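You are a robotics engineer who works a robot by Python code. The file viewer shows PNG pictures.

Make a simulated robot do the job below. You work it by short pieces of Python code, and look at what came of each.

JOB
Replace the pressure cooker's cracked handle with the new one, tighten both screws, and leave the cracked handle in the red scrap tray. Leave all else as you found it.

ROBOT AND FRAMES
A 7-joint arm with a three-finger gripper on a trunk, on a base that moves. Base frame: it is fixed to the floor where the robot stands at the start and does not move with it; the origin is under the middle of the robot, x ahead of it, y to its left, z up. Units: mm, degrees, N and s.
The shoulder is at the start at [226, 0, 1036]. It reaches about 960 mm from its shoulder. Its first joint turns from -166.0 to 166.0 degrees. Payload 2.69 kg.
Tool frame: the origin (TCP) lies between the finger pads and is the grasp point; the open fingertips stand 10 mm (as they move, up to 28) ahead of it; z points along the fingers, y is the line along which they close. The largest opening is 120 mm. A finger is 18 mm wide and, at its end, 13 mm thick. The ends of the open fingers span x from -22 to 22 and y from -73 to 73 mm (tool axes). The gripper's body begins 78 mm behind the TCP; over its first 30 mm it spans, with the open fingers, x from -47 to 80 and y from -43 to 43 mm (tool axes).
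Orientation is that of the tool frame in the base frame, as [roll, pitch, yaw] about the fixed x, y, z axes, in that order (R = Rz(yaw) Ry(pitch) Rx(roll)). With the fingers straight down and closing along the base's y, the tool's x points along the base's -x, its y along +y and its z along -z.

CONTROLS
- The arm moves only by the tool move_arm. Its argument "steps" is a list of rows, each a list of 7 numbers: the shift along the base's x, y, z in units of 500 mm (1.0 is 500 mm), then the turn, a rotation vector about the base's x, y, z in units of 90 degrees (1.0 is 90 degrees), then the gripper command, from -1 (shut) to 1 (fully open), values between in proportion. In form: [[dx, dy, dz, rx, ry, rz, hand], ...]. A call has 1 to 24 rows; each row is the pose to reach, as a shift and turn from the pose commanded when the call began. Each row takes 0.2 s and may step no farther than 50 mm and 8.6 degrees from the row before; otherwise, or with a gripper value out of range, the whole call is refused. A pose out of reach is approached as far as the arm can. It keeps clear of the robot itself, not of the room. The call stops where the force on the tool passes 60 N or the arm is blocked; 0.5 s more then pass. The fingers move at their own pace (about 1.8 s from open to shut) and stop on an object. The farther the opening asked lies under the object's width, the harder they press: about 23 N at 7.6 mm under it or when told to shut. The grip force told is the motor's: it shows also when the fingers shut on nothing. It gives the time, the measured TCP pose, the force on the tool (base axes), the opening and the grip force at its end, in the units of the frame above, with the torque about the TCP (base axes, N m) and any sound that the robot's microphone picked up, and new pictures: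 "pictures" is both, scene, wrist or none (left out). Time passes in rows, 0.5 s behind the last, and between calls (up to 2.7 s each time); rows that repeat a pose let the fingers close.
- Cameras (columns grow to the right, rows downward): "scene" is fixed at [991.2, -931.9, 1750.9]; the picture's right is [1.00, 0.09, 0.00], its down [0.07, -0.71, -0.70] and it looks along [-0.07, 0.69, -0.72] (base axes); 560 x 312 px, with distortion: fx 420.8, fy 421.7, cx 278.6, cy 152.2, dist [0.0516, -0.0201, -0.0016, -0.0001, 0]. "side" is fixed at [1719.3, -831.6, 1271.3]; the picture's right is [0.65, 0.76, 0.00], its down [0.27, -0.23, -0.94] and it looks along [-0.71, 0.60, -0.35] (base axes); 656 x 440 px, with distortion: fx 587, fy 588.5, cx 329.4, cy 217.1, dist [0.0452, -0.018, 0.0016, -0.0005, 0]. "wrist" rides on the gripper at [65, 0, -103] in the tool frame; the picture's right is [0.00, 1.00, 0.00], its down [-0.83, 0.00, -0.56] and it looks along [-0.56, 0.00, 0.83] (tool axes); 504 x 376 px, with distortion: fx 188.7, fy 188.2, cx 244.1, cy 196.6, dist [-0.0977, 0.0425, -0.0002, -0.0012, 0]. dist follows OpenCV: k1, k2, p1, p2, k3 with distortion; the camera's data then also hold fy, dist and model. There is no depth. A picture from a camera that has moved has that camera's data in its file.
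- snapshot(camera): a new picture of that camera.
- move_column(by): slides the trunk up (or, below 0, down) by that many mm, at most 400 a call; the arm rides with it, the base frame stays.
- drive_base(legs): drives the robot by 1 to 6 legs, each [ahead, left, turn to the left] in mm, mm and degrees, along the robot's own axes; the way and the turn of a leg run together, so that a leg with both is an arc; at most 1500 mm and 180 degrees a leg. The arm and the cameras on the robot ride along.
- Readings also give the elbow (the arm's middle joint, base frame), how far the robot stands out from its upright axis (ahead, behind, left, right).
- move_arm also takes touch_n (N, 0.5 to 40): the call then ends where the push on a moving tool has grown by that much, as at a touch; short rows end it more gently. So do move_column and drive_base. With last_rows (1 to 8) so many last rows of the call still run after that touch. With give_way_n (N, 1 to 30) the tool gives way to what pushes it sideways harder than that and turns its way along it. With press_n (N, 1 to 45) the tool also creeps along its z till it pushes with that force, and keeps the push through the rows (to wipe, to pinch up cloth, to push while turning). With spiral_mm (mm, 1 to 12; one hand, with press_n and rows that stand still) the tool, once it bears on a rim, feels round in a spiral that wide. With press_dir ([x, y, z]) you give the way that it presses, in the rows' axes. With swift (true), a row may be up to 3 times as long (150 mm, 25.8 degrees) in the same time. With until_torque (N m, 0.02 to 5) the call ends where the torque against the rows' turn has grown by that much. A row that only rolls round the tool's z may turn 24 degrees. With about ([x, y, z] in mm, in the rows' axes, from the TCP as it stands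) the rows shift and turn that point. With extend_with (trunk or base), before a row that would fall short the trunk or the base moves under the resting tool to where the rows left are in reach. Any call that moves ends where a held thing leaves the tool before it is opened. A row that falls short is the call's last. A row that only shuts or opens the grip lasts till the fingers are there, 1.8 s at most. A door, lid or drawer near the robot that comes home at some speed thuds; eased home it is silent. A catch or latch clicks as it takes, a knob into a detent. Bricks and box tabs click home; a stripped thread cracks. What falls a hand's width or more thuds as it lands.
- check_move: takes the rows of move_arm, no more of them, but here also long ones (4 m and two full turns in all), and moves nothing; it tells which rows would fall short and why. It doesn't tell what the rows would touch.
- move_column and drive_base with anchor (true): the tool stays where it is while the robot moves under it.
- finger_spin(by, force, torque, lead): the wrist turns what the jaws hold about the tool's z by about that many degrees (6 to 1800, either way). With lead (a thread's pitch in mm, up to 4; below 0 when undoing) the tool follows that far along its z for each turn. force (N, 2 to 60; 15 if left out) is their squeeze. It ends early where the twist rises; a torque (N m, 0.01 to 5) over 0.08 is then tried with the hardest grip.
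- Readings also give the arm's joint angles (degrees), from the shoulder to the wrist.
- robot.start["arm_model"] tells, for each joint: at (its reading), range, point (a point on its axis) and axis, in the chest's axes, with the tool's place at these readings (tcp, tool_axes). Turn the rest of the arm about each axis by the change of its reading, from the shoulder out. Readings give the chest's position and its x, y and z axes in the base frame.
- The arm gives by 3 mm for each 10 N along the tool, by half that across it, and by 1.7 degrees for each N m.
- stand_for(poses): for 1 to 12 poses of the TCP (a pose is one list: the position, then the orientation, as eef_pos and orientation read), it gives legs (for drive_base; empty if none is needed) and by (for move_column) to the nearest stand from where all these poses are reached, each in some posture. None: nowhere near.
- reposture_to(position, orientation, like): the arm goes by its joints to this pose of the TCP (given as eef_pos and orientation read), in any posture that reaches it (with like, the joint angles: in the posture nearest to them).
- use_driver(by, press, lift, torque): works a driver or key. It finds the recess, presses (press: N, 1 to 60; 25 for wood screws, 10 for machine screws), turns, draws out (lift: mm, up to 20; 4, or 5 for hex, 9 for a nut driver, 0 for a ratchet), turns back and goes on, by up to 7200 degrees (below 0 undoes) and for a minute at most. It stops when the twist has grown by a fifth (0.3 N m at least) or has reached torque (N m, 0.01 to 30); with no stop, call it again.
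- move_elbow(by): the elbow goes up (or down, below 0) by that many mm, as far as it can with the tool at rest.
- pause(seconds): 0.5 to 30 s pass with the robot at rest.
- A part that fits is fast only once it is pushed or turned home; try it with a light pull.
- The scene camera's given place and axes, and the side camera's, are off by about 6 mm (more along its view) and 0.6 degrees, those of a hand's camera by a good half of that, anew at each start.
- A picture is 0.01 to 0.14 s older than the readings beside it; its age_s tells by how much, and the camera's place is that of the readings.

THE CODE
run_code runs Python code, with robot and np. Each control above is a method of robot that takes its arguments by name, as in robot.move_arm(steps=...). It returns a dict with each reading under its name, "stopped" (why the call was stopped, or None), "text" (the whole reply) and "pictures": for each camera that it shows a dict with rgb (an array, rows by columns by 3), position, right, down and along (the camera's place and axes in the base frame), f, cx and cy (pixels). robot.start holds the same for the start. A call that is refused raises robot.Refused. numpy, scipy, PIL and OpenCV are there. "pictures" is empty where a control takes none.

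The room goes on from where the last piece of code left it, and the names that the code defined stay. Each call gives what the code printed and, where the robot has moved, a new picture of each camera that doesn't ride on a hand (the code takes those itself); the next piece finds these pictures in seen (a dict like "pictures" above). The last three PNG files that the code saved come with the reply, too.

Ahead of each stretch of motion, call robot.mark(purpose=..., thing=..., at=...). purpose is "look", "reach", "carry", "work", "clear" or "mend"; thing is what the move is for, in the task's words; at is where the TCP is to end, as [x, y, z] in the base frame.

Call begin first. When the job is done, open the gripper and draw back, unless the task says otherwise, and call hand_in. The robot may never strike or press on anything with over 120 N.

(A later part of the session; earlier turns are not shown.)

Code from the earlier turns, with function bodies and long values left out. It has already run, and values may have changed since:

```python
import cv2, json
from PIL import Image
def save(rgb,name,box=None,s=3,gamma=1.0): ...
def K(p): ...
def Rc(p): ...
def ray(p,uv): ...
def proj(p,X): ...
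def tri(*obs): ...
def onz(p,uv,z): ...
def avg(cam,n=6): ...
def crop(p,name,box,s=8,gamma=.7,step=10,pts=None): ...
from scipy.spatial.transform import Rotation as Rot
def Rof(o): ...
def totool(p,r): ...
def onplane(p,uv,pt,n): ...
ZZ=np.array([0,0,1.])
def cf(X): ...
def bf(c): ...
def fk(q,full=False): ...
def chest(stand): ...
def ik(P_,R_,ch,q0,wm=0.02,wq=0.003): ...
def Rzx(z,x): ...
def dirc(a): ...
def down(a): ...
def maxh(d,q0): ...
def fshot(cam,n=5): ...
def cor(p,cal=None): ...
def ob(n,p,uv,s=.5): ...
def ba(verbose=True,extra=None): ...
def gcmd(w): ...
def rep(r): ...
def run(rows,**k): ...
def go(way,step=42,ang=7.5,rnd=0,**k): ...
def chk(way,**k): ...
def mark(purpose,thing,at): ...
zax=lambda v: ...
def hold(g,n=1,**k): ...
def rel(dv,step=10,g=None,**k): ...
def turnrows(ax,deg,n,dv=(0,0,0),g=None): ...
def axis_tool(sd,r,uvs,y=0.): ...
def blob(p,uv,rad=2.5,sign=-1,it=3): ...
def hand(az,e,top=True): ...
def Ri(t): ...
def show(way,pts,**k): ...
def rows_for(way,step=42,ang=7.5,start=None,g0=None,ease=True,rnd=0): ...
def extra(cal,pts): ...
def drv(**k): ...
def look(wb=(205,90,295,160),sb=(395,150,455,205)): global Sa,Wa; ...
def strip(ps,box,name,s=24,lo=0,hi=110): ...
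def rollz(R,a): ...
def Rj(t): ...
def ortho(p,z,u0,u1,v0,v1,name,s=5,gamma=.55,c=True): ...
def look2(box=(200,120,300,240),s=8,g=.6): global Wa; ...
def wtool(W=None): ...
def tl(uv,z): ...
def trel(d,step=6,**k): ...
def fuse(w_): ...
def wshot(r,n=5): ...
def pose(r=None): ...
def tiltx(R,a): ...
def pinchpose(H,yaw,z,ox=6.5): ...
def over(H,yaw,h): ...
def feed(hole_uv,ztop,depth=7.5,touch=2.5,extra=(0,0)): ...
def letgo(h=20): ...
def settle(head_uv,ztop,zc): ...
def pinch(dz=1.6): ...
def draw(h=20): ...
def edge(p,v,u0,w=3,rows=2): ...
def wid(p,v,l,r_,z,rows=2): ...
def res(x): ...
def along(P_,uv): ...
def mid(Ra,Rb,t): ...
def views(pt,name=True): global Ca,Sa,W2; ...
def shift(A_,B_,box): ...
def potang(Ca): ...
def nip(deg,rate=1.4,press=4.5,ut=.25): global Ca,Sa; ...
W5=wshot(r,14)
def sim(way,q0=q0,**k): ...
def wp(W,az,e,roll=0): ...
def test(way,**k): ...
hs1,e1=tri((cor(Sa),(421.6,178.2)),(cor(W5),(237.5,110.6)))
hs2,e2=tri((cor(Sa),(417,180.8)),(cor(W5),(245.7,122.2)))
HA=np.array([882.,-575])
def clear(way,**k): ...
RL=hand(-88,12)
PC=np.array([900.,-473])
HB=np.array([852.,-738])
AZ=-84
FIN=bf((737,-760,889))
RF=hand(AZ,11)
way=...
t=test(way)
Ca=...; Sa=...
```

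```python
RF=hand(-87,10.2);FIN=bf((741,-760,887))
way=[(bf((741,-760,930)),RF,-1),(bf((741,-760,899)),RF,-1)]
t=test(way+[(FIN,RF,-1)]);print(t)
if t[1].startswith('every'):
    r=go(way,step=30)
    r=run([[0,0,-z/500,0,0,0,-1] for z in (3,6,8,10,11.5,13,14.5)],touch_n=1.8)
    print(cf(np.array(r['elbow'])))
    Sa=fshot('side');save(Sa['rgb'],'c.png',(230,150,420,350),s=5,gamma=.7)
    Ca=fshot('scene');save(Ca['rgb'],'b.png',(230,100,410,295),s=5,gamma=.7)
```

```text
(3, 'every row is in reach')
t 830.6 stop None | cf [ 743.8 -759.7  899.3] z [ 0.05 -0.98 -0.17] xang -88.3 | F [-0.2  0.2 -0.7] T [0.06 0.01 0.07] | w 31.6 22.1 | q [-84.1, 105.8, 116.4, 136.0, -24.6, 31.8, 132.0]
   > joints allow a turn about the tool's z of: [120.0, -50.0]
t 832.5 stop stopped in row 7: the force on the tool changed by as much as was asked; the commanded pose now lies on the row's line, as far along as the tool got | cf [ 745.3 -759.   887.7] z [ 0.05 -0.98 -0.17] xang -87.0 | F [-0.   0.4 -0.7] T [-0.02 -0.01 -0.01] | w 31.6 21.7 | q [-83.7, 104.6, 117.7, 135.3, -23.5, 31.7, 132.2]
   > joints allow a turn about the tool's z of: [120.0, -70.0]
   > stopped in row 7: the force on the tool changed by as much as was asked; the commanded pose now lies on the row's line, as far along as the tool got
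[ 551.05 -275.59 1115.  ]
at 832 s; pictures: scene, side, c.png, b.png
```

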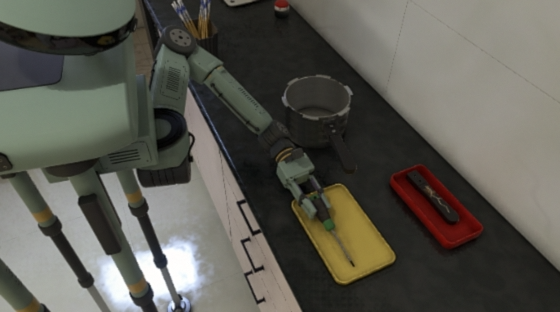

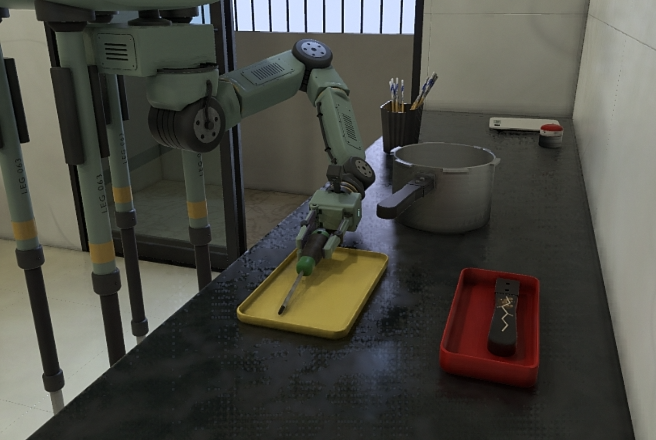

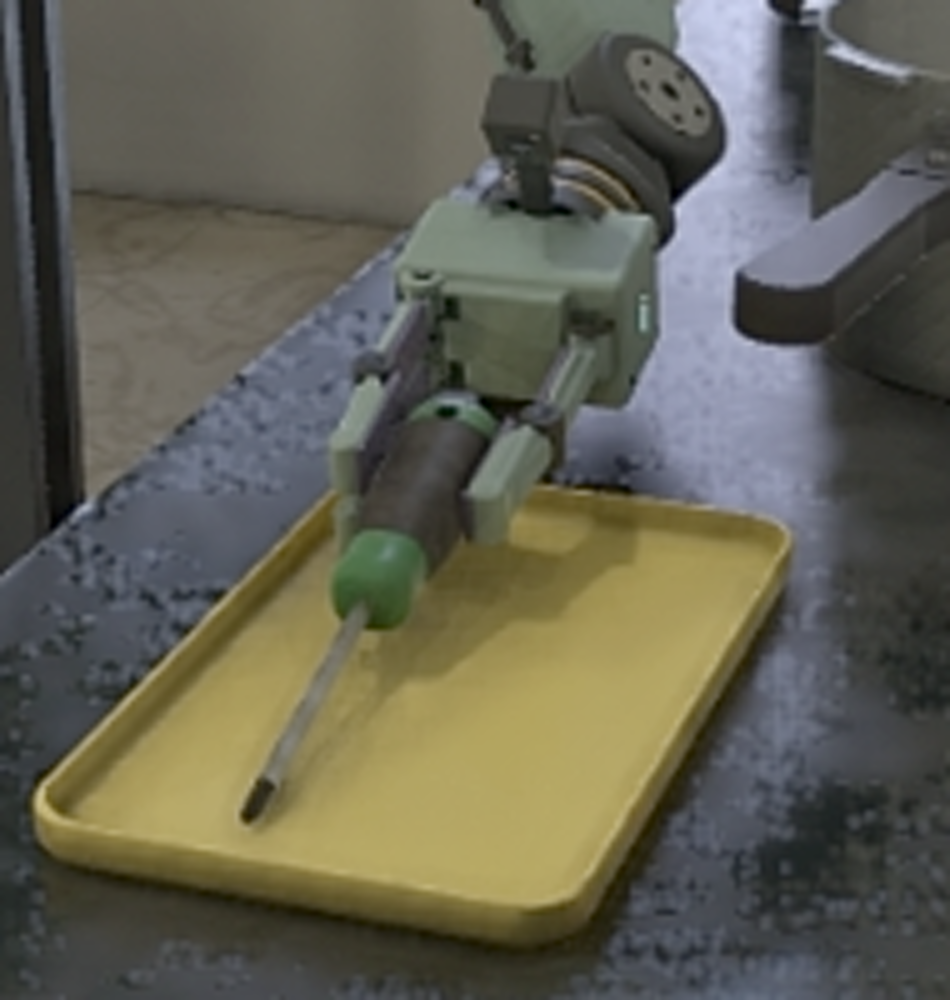

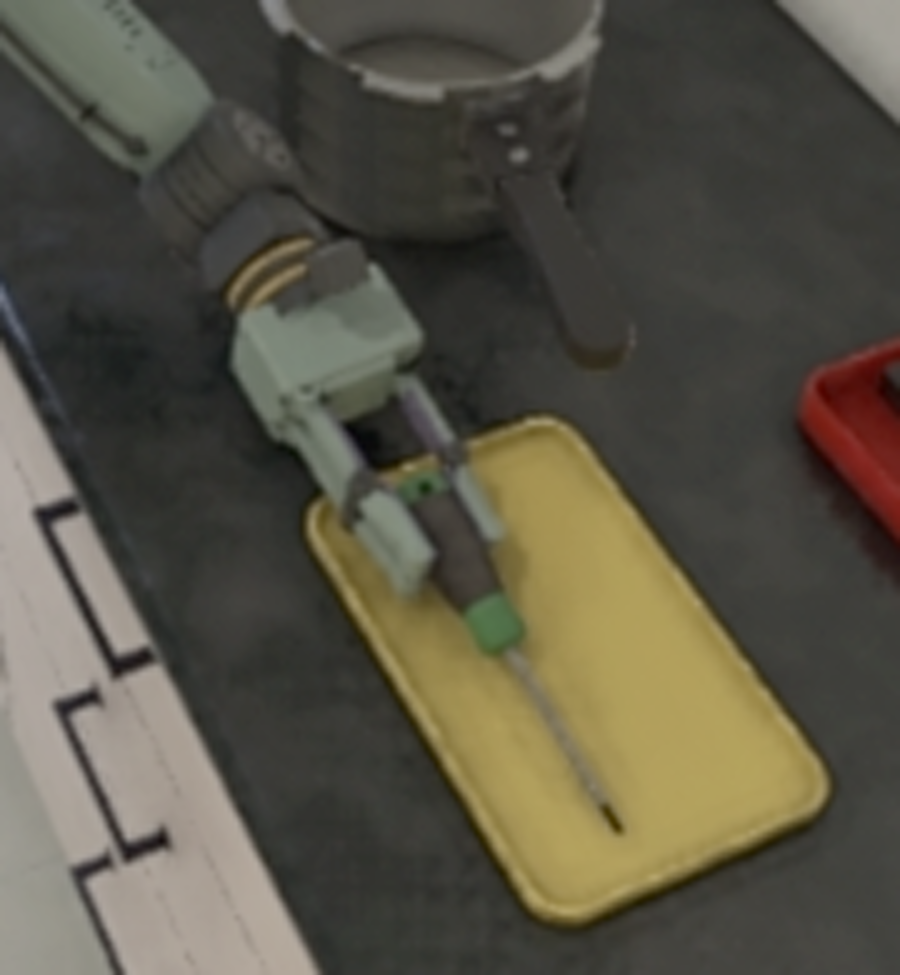

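```python
p,R=pose()
mark('clear','screwdriver in the yellow tray',p+ZZ*130)
z=-1.5/500
r=run([[0,0,z,0,0,0,-1],[0,0,z,0,0,0,gcmd(30)],[0,0,z,0,0,0,gcmd(34.5)],[0,0,z,0,0,0,gcmd(34.5)],[0,0,z,0,0,0,gcmd(39)],[0,0,z,0,0,0,gcmd(44)]])
Wa=wshot(r);save(Wa['rgb'],'a.png',(150,90,350,330),s=4,gamma=.7)
Sa=fshot('side');save(Sa['rgb'],'c.png',(230,150,420,350),s=5,gamma=.7)
```

```text
t 833.9 stop None | cf [ 745.5 -760.4  887.6] z [ 0.05 -0.98 -0.18] xang -88.1 | F [ 0.1 -0.3 -0.5] T [-0.01  0.02  0.02] | w 43.8 0.1 | q [-83.7, 104.6, 117.7, 135.4, -23.3, 31.5, 132.3]
   > mean force: [-0.04, 0.04, 0.01]
   > joints allow a turn about the tool's z of: [120.0, -80.0]
at 834 s; pictures: scene, side, a.png, c.png
```

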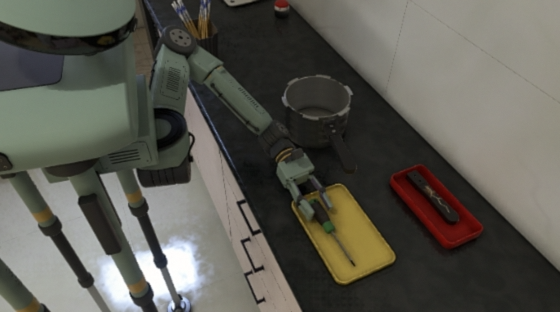

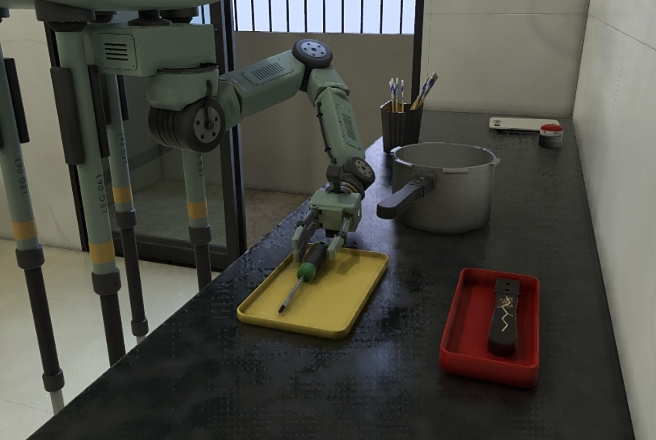

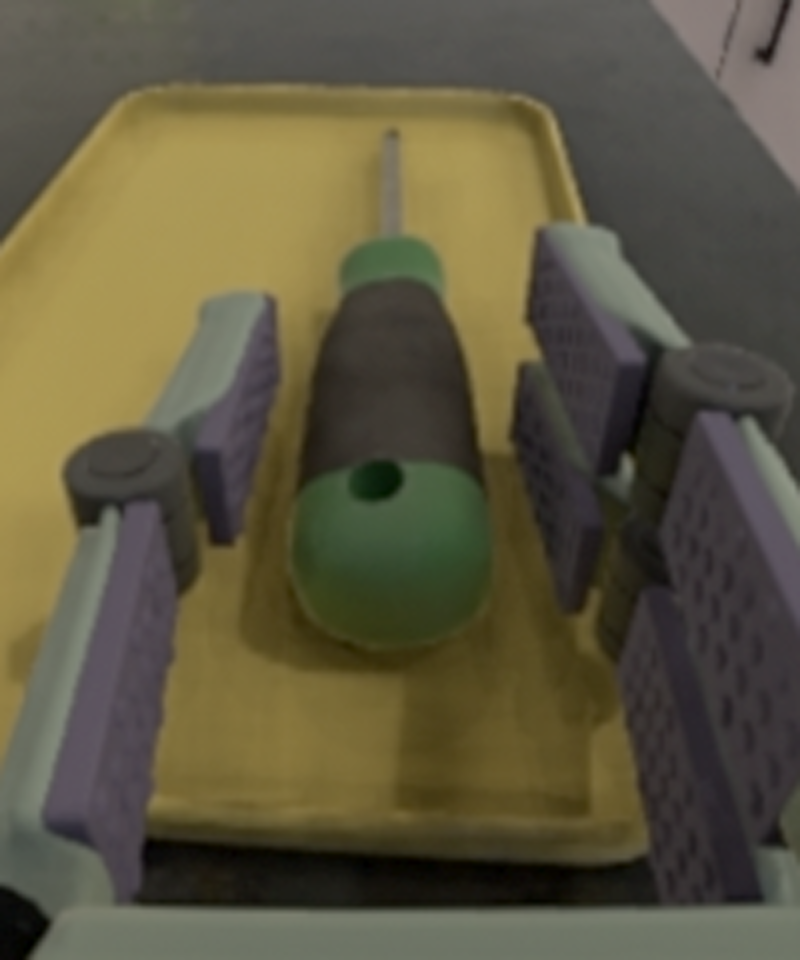

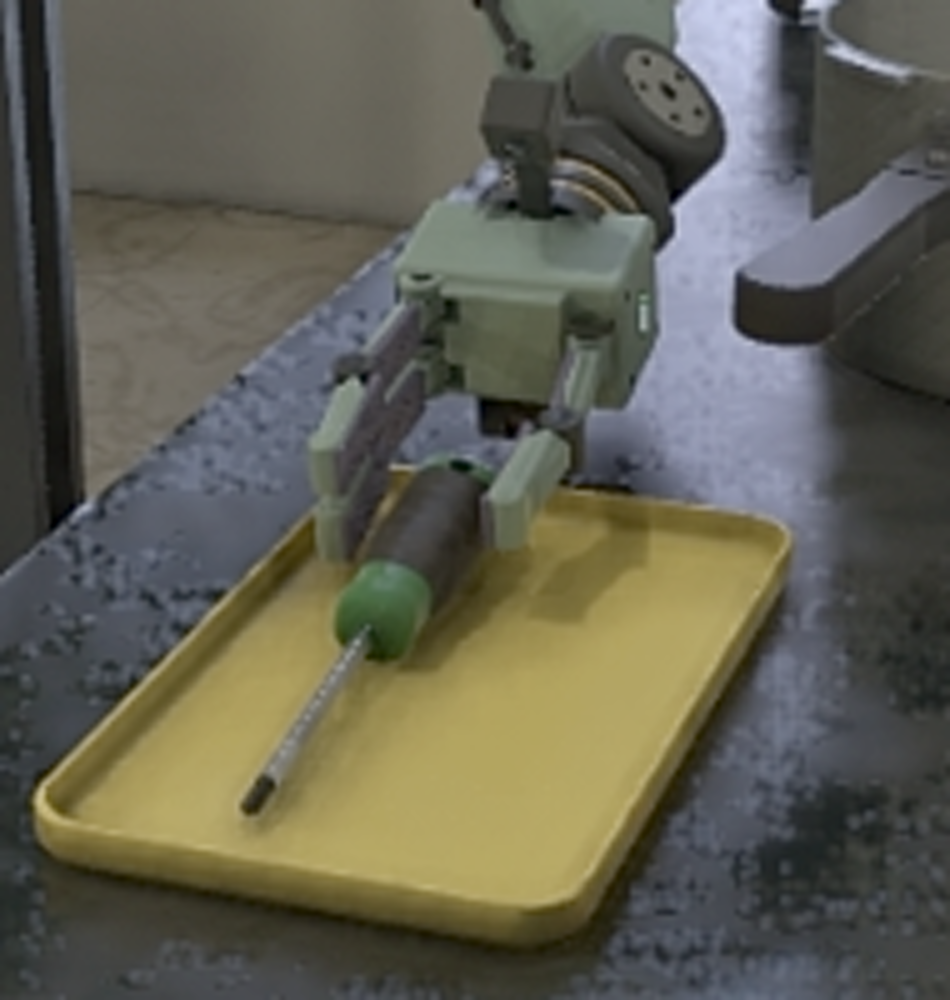

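```python
p,R=pose()
way=[(p+ZZ*45,None,gcmd(46)),(bf((738,-763,1050)),hand(-87,10),1)]
t=test(way);print(t)
if t[1].startswith('every'):
    mark('clear','screwdriver in the yellow tray',way[-1][0])
    r=go(way,step=36)
    if r['grip_width']<110: r=hold(1,1)
SE=fshot('side',12);CE=fshot('scene',12)
S0=robot.start['pictures']['side']['rgb'];C0=robot.start['pictures']['scene']['rgb']
Image.fromarray(np.vstack([cv2.resize((255*(x[90:440,170:656]/255.)**.7).astype(np.uint8),None,fx=2.2,fy=2.2,interpolation=cv2.INTER_CUBIC) for x in (S0,SE['rgb'])])).save('a.png')
Image.fromarray(np.vstack([cv2.resize((255*(x[0:312,140:520]/255.)**.7).astype(np.uint8),None,fx=2.4,fy=2.4,interpolation=cv2.INTER_CUBIC) for x in (C0,CE['rgb'])])).save('b.png')
Image.fromarray(np.hstack([cv2.resize((255*(x[235:330,260:345]/255.)**.7).astype(np.uint8),None,fx=8,fy=8,interpolation=cv2.INTER_CUBIC) for x in (S0,SE['rgb'])])).save('c.png')
```

```text
(5, 'every row is in reach')
t 835.7 stop None | cf [ 738.1 -763.4 1051.1] z [ 0.06 -0.98 -0.17] xang -86.0 | F [-0.3  0.2  0. ] T [ 0.03 -0.02  0.02] | w 119.4 0.1 | q [-95.6, 111.7, 87.3, 139.4, -20.4, 33.9, 101.3]
   > joints allow a turn about the tool's z of: [150.0, 0.0]
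at 836 s; pictures: scene, side, a.png, b.png, c.png
```

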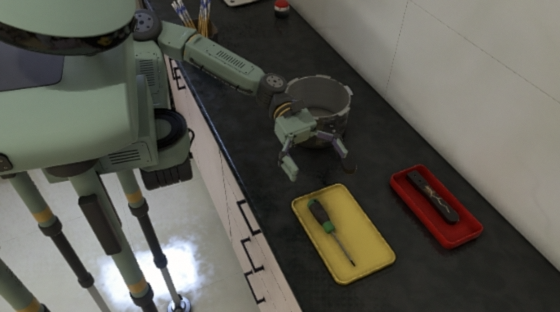

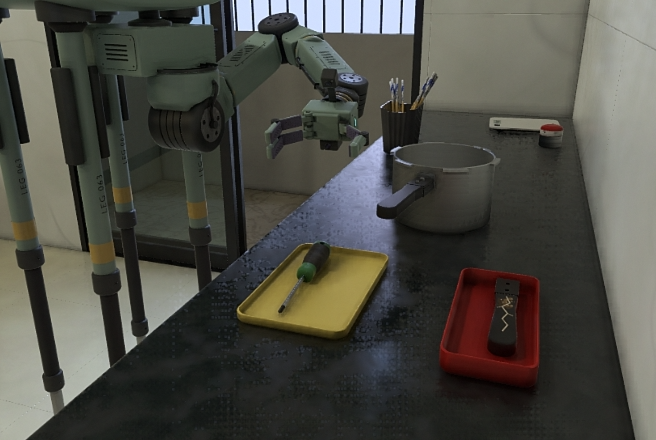

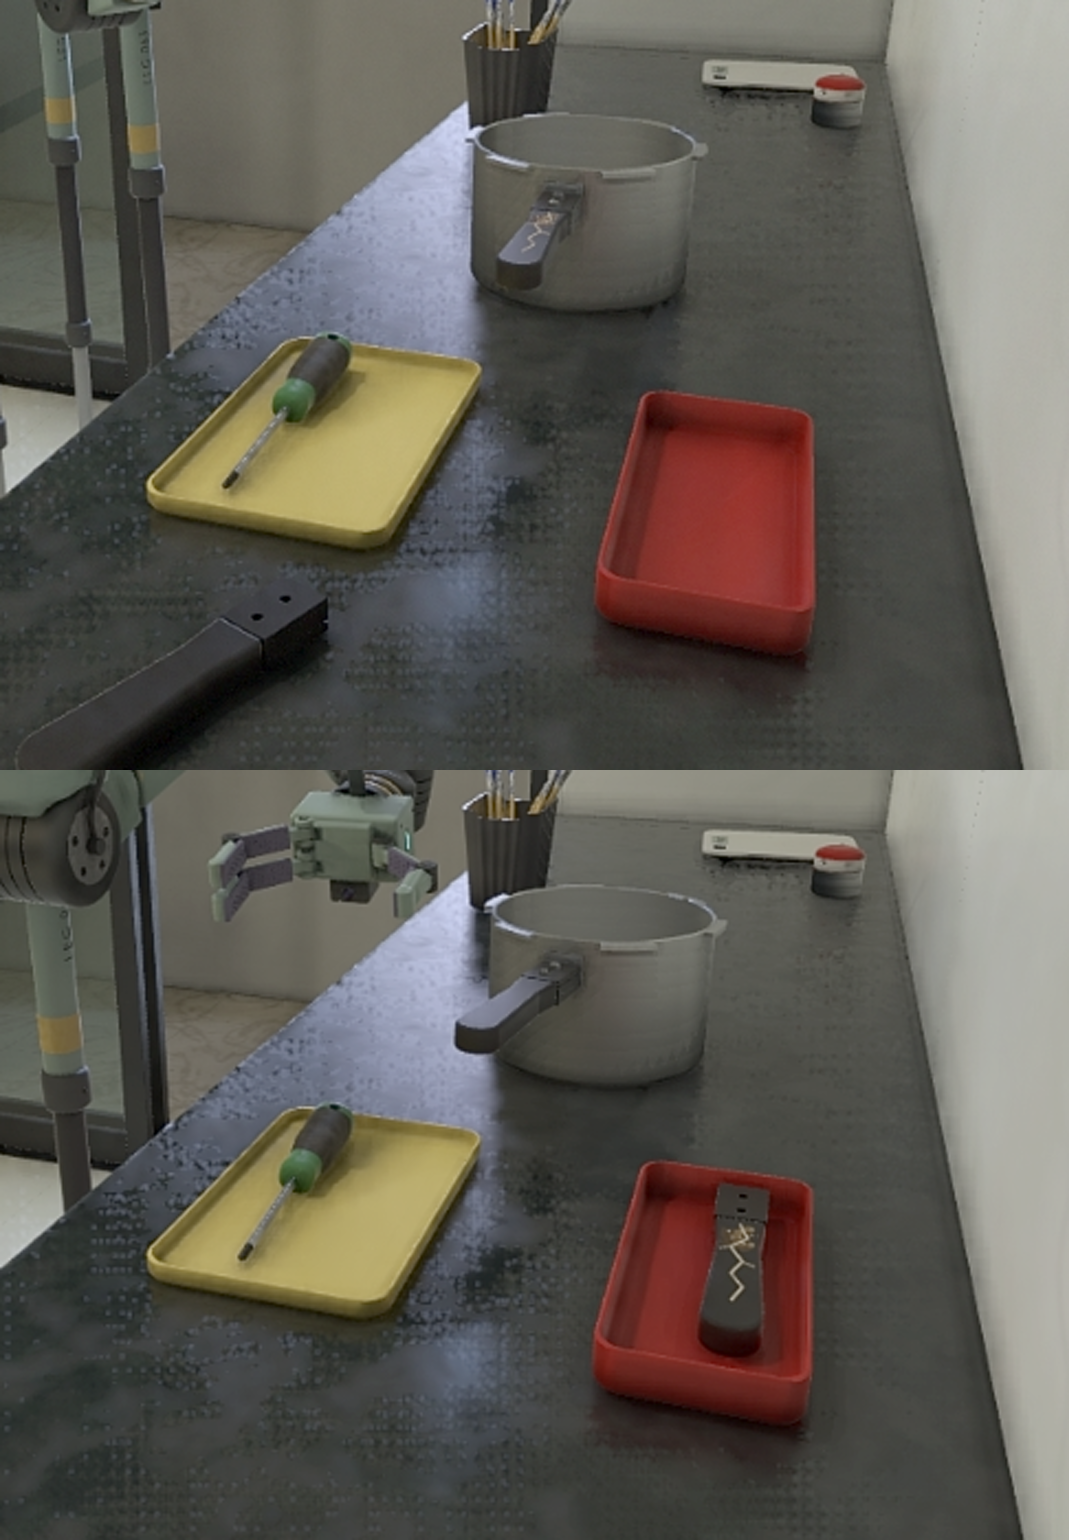

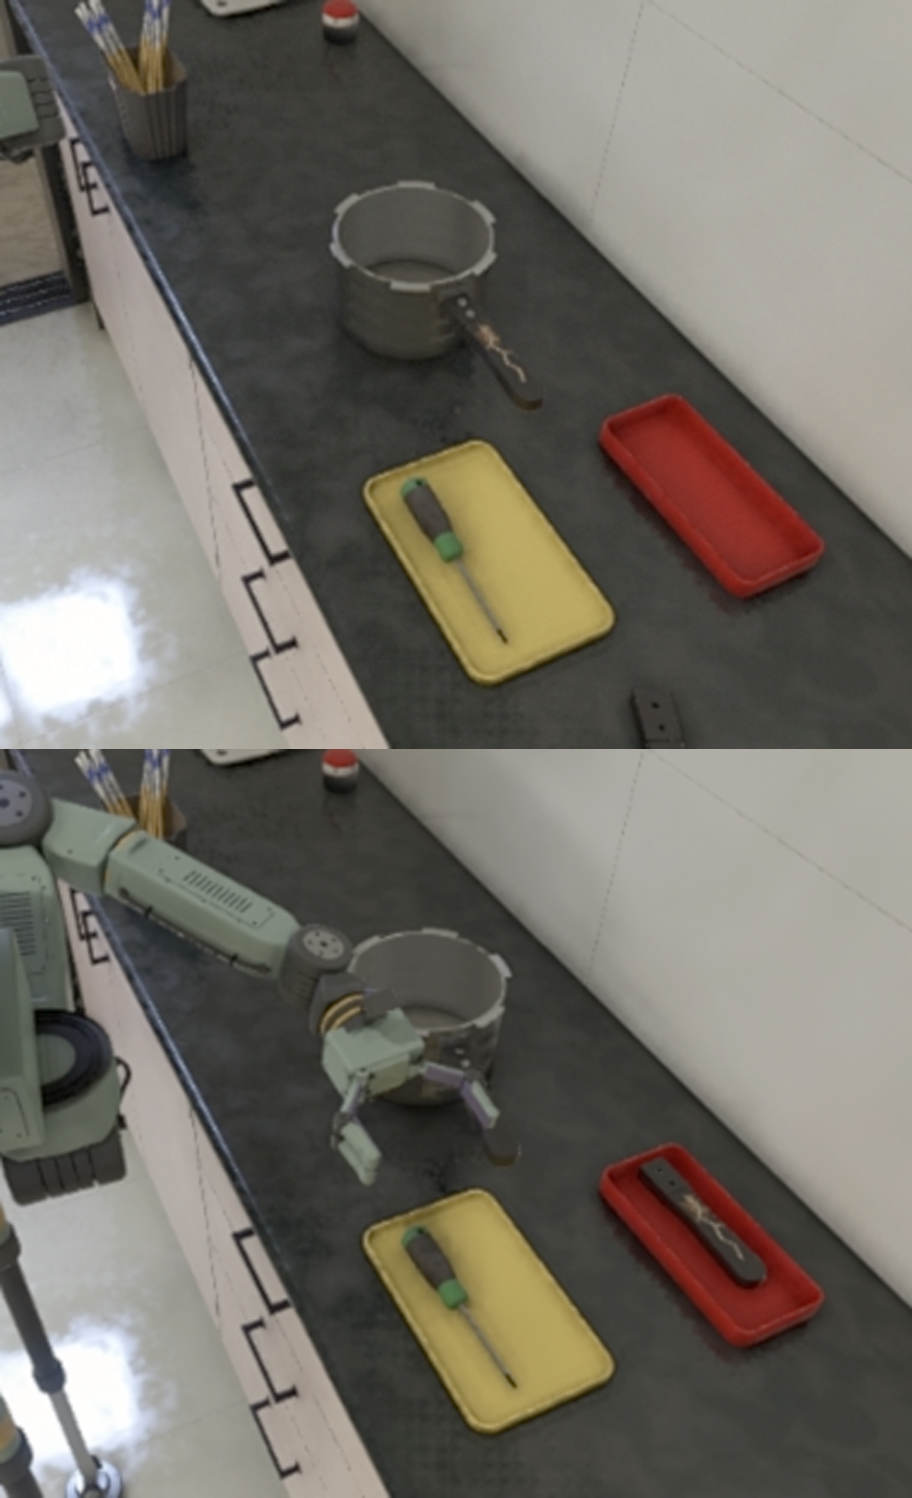

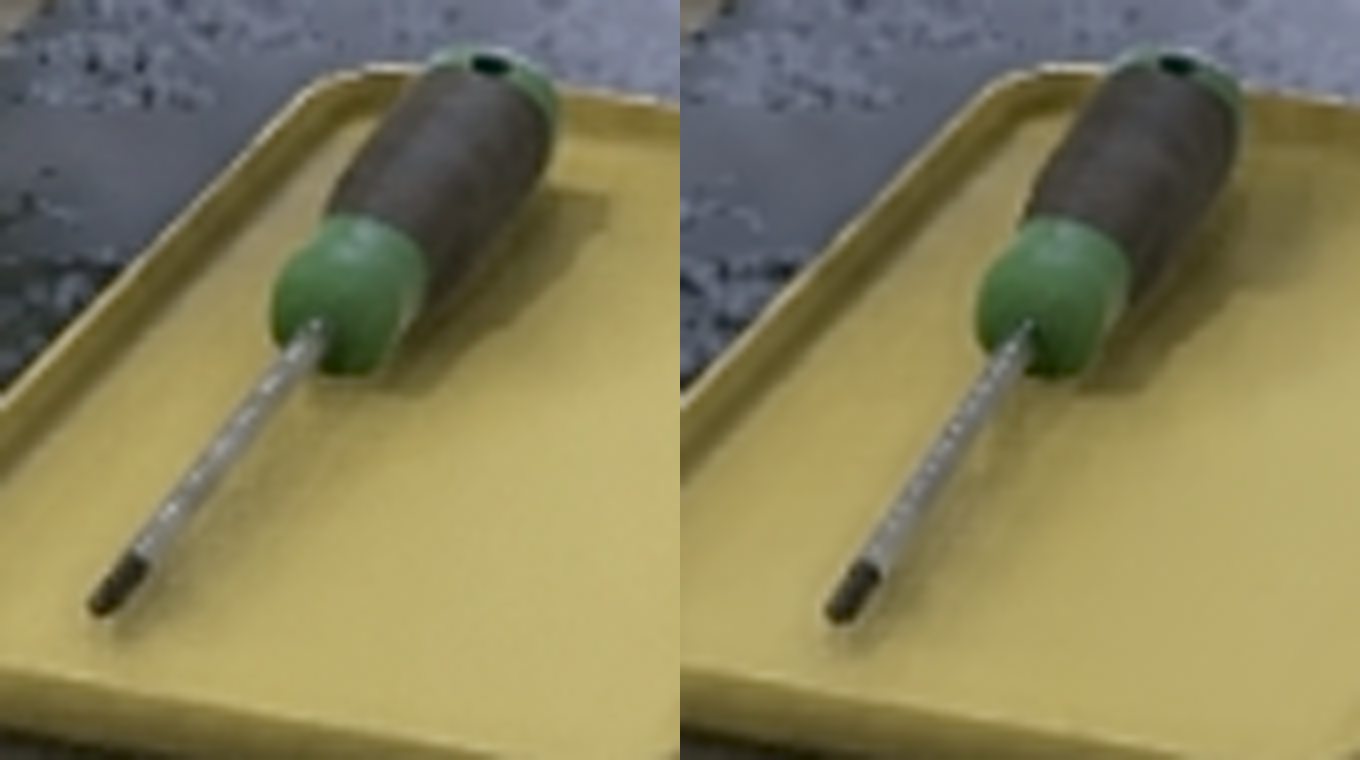

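Request:
hand_in()

```text
Handed in.
```

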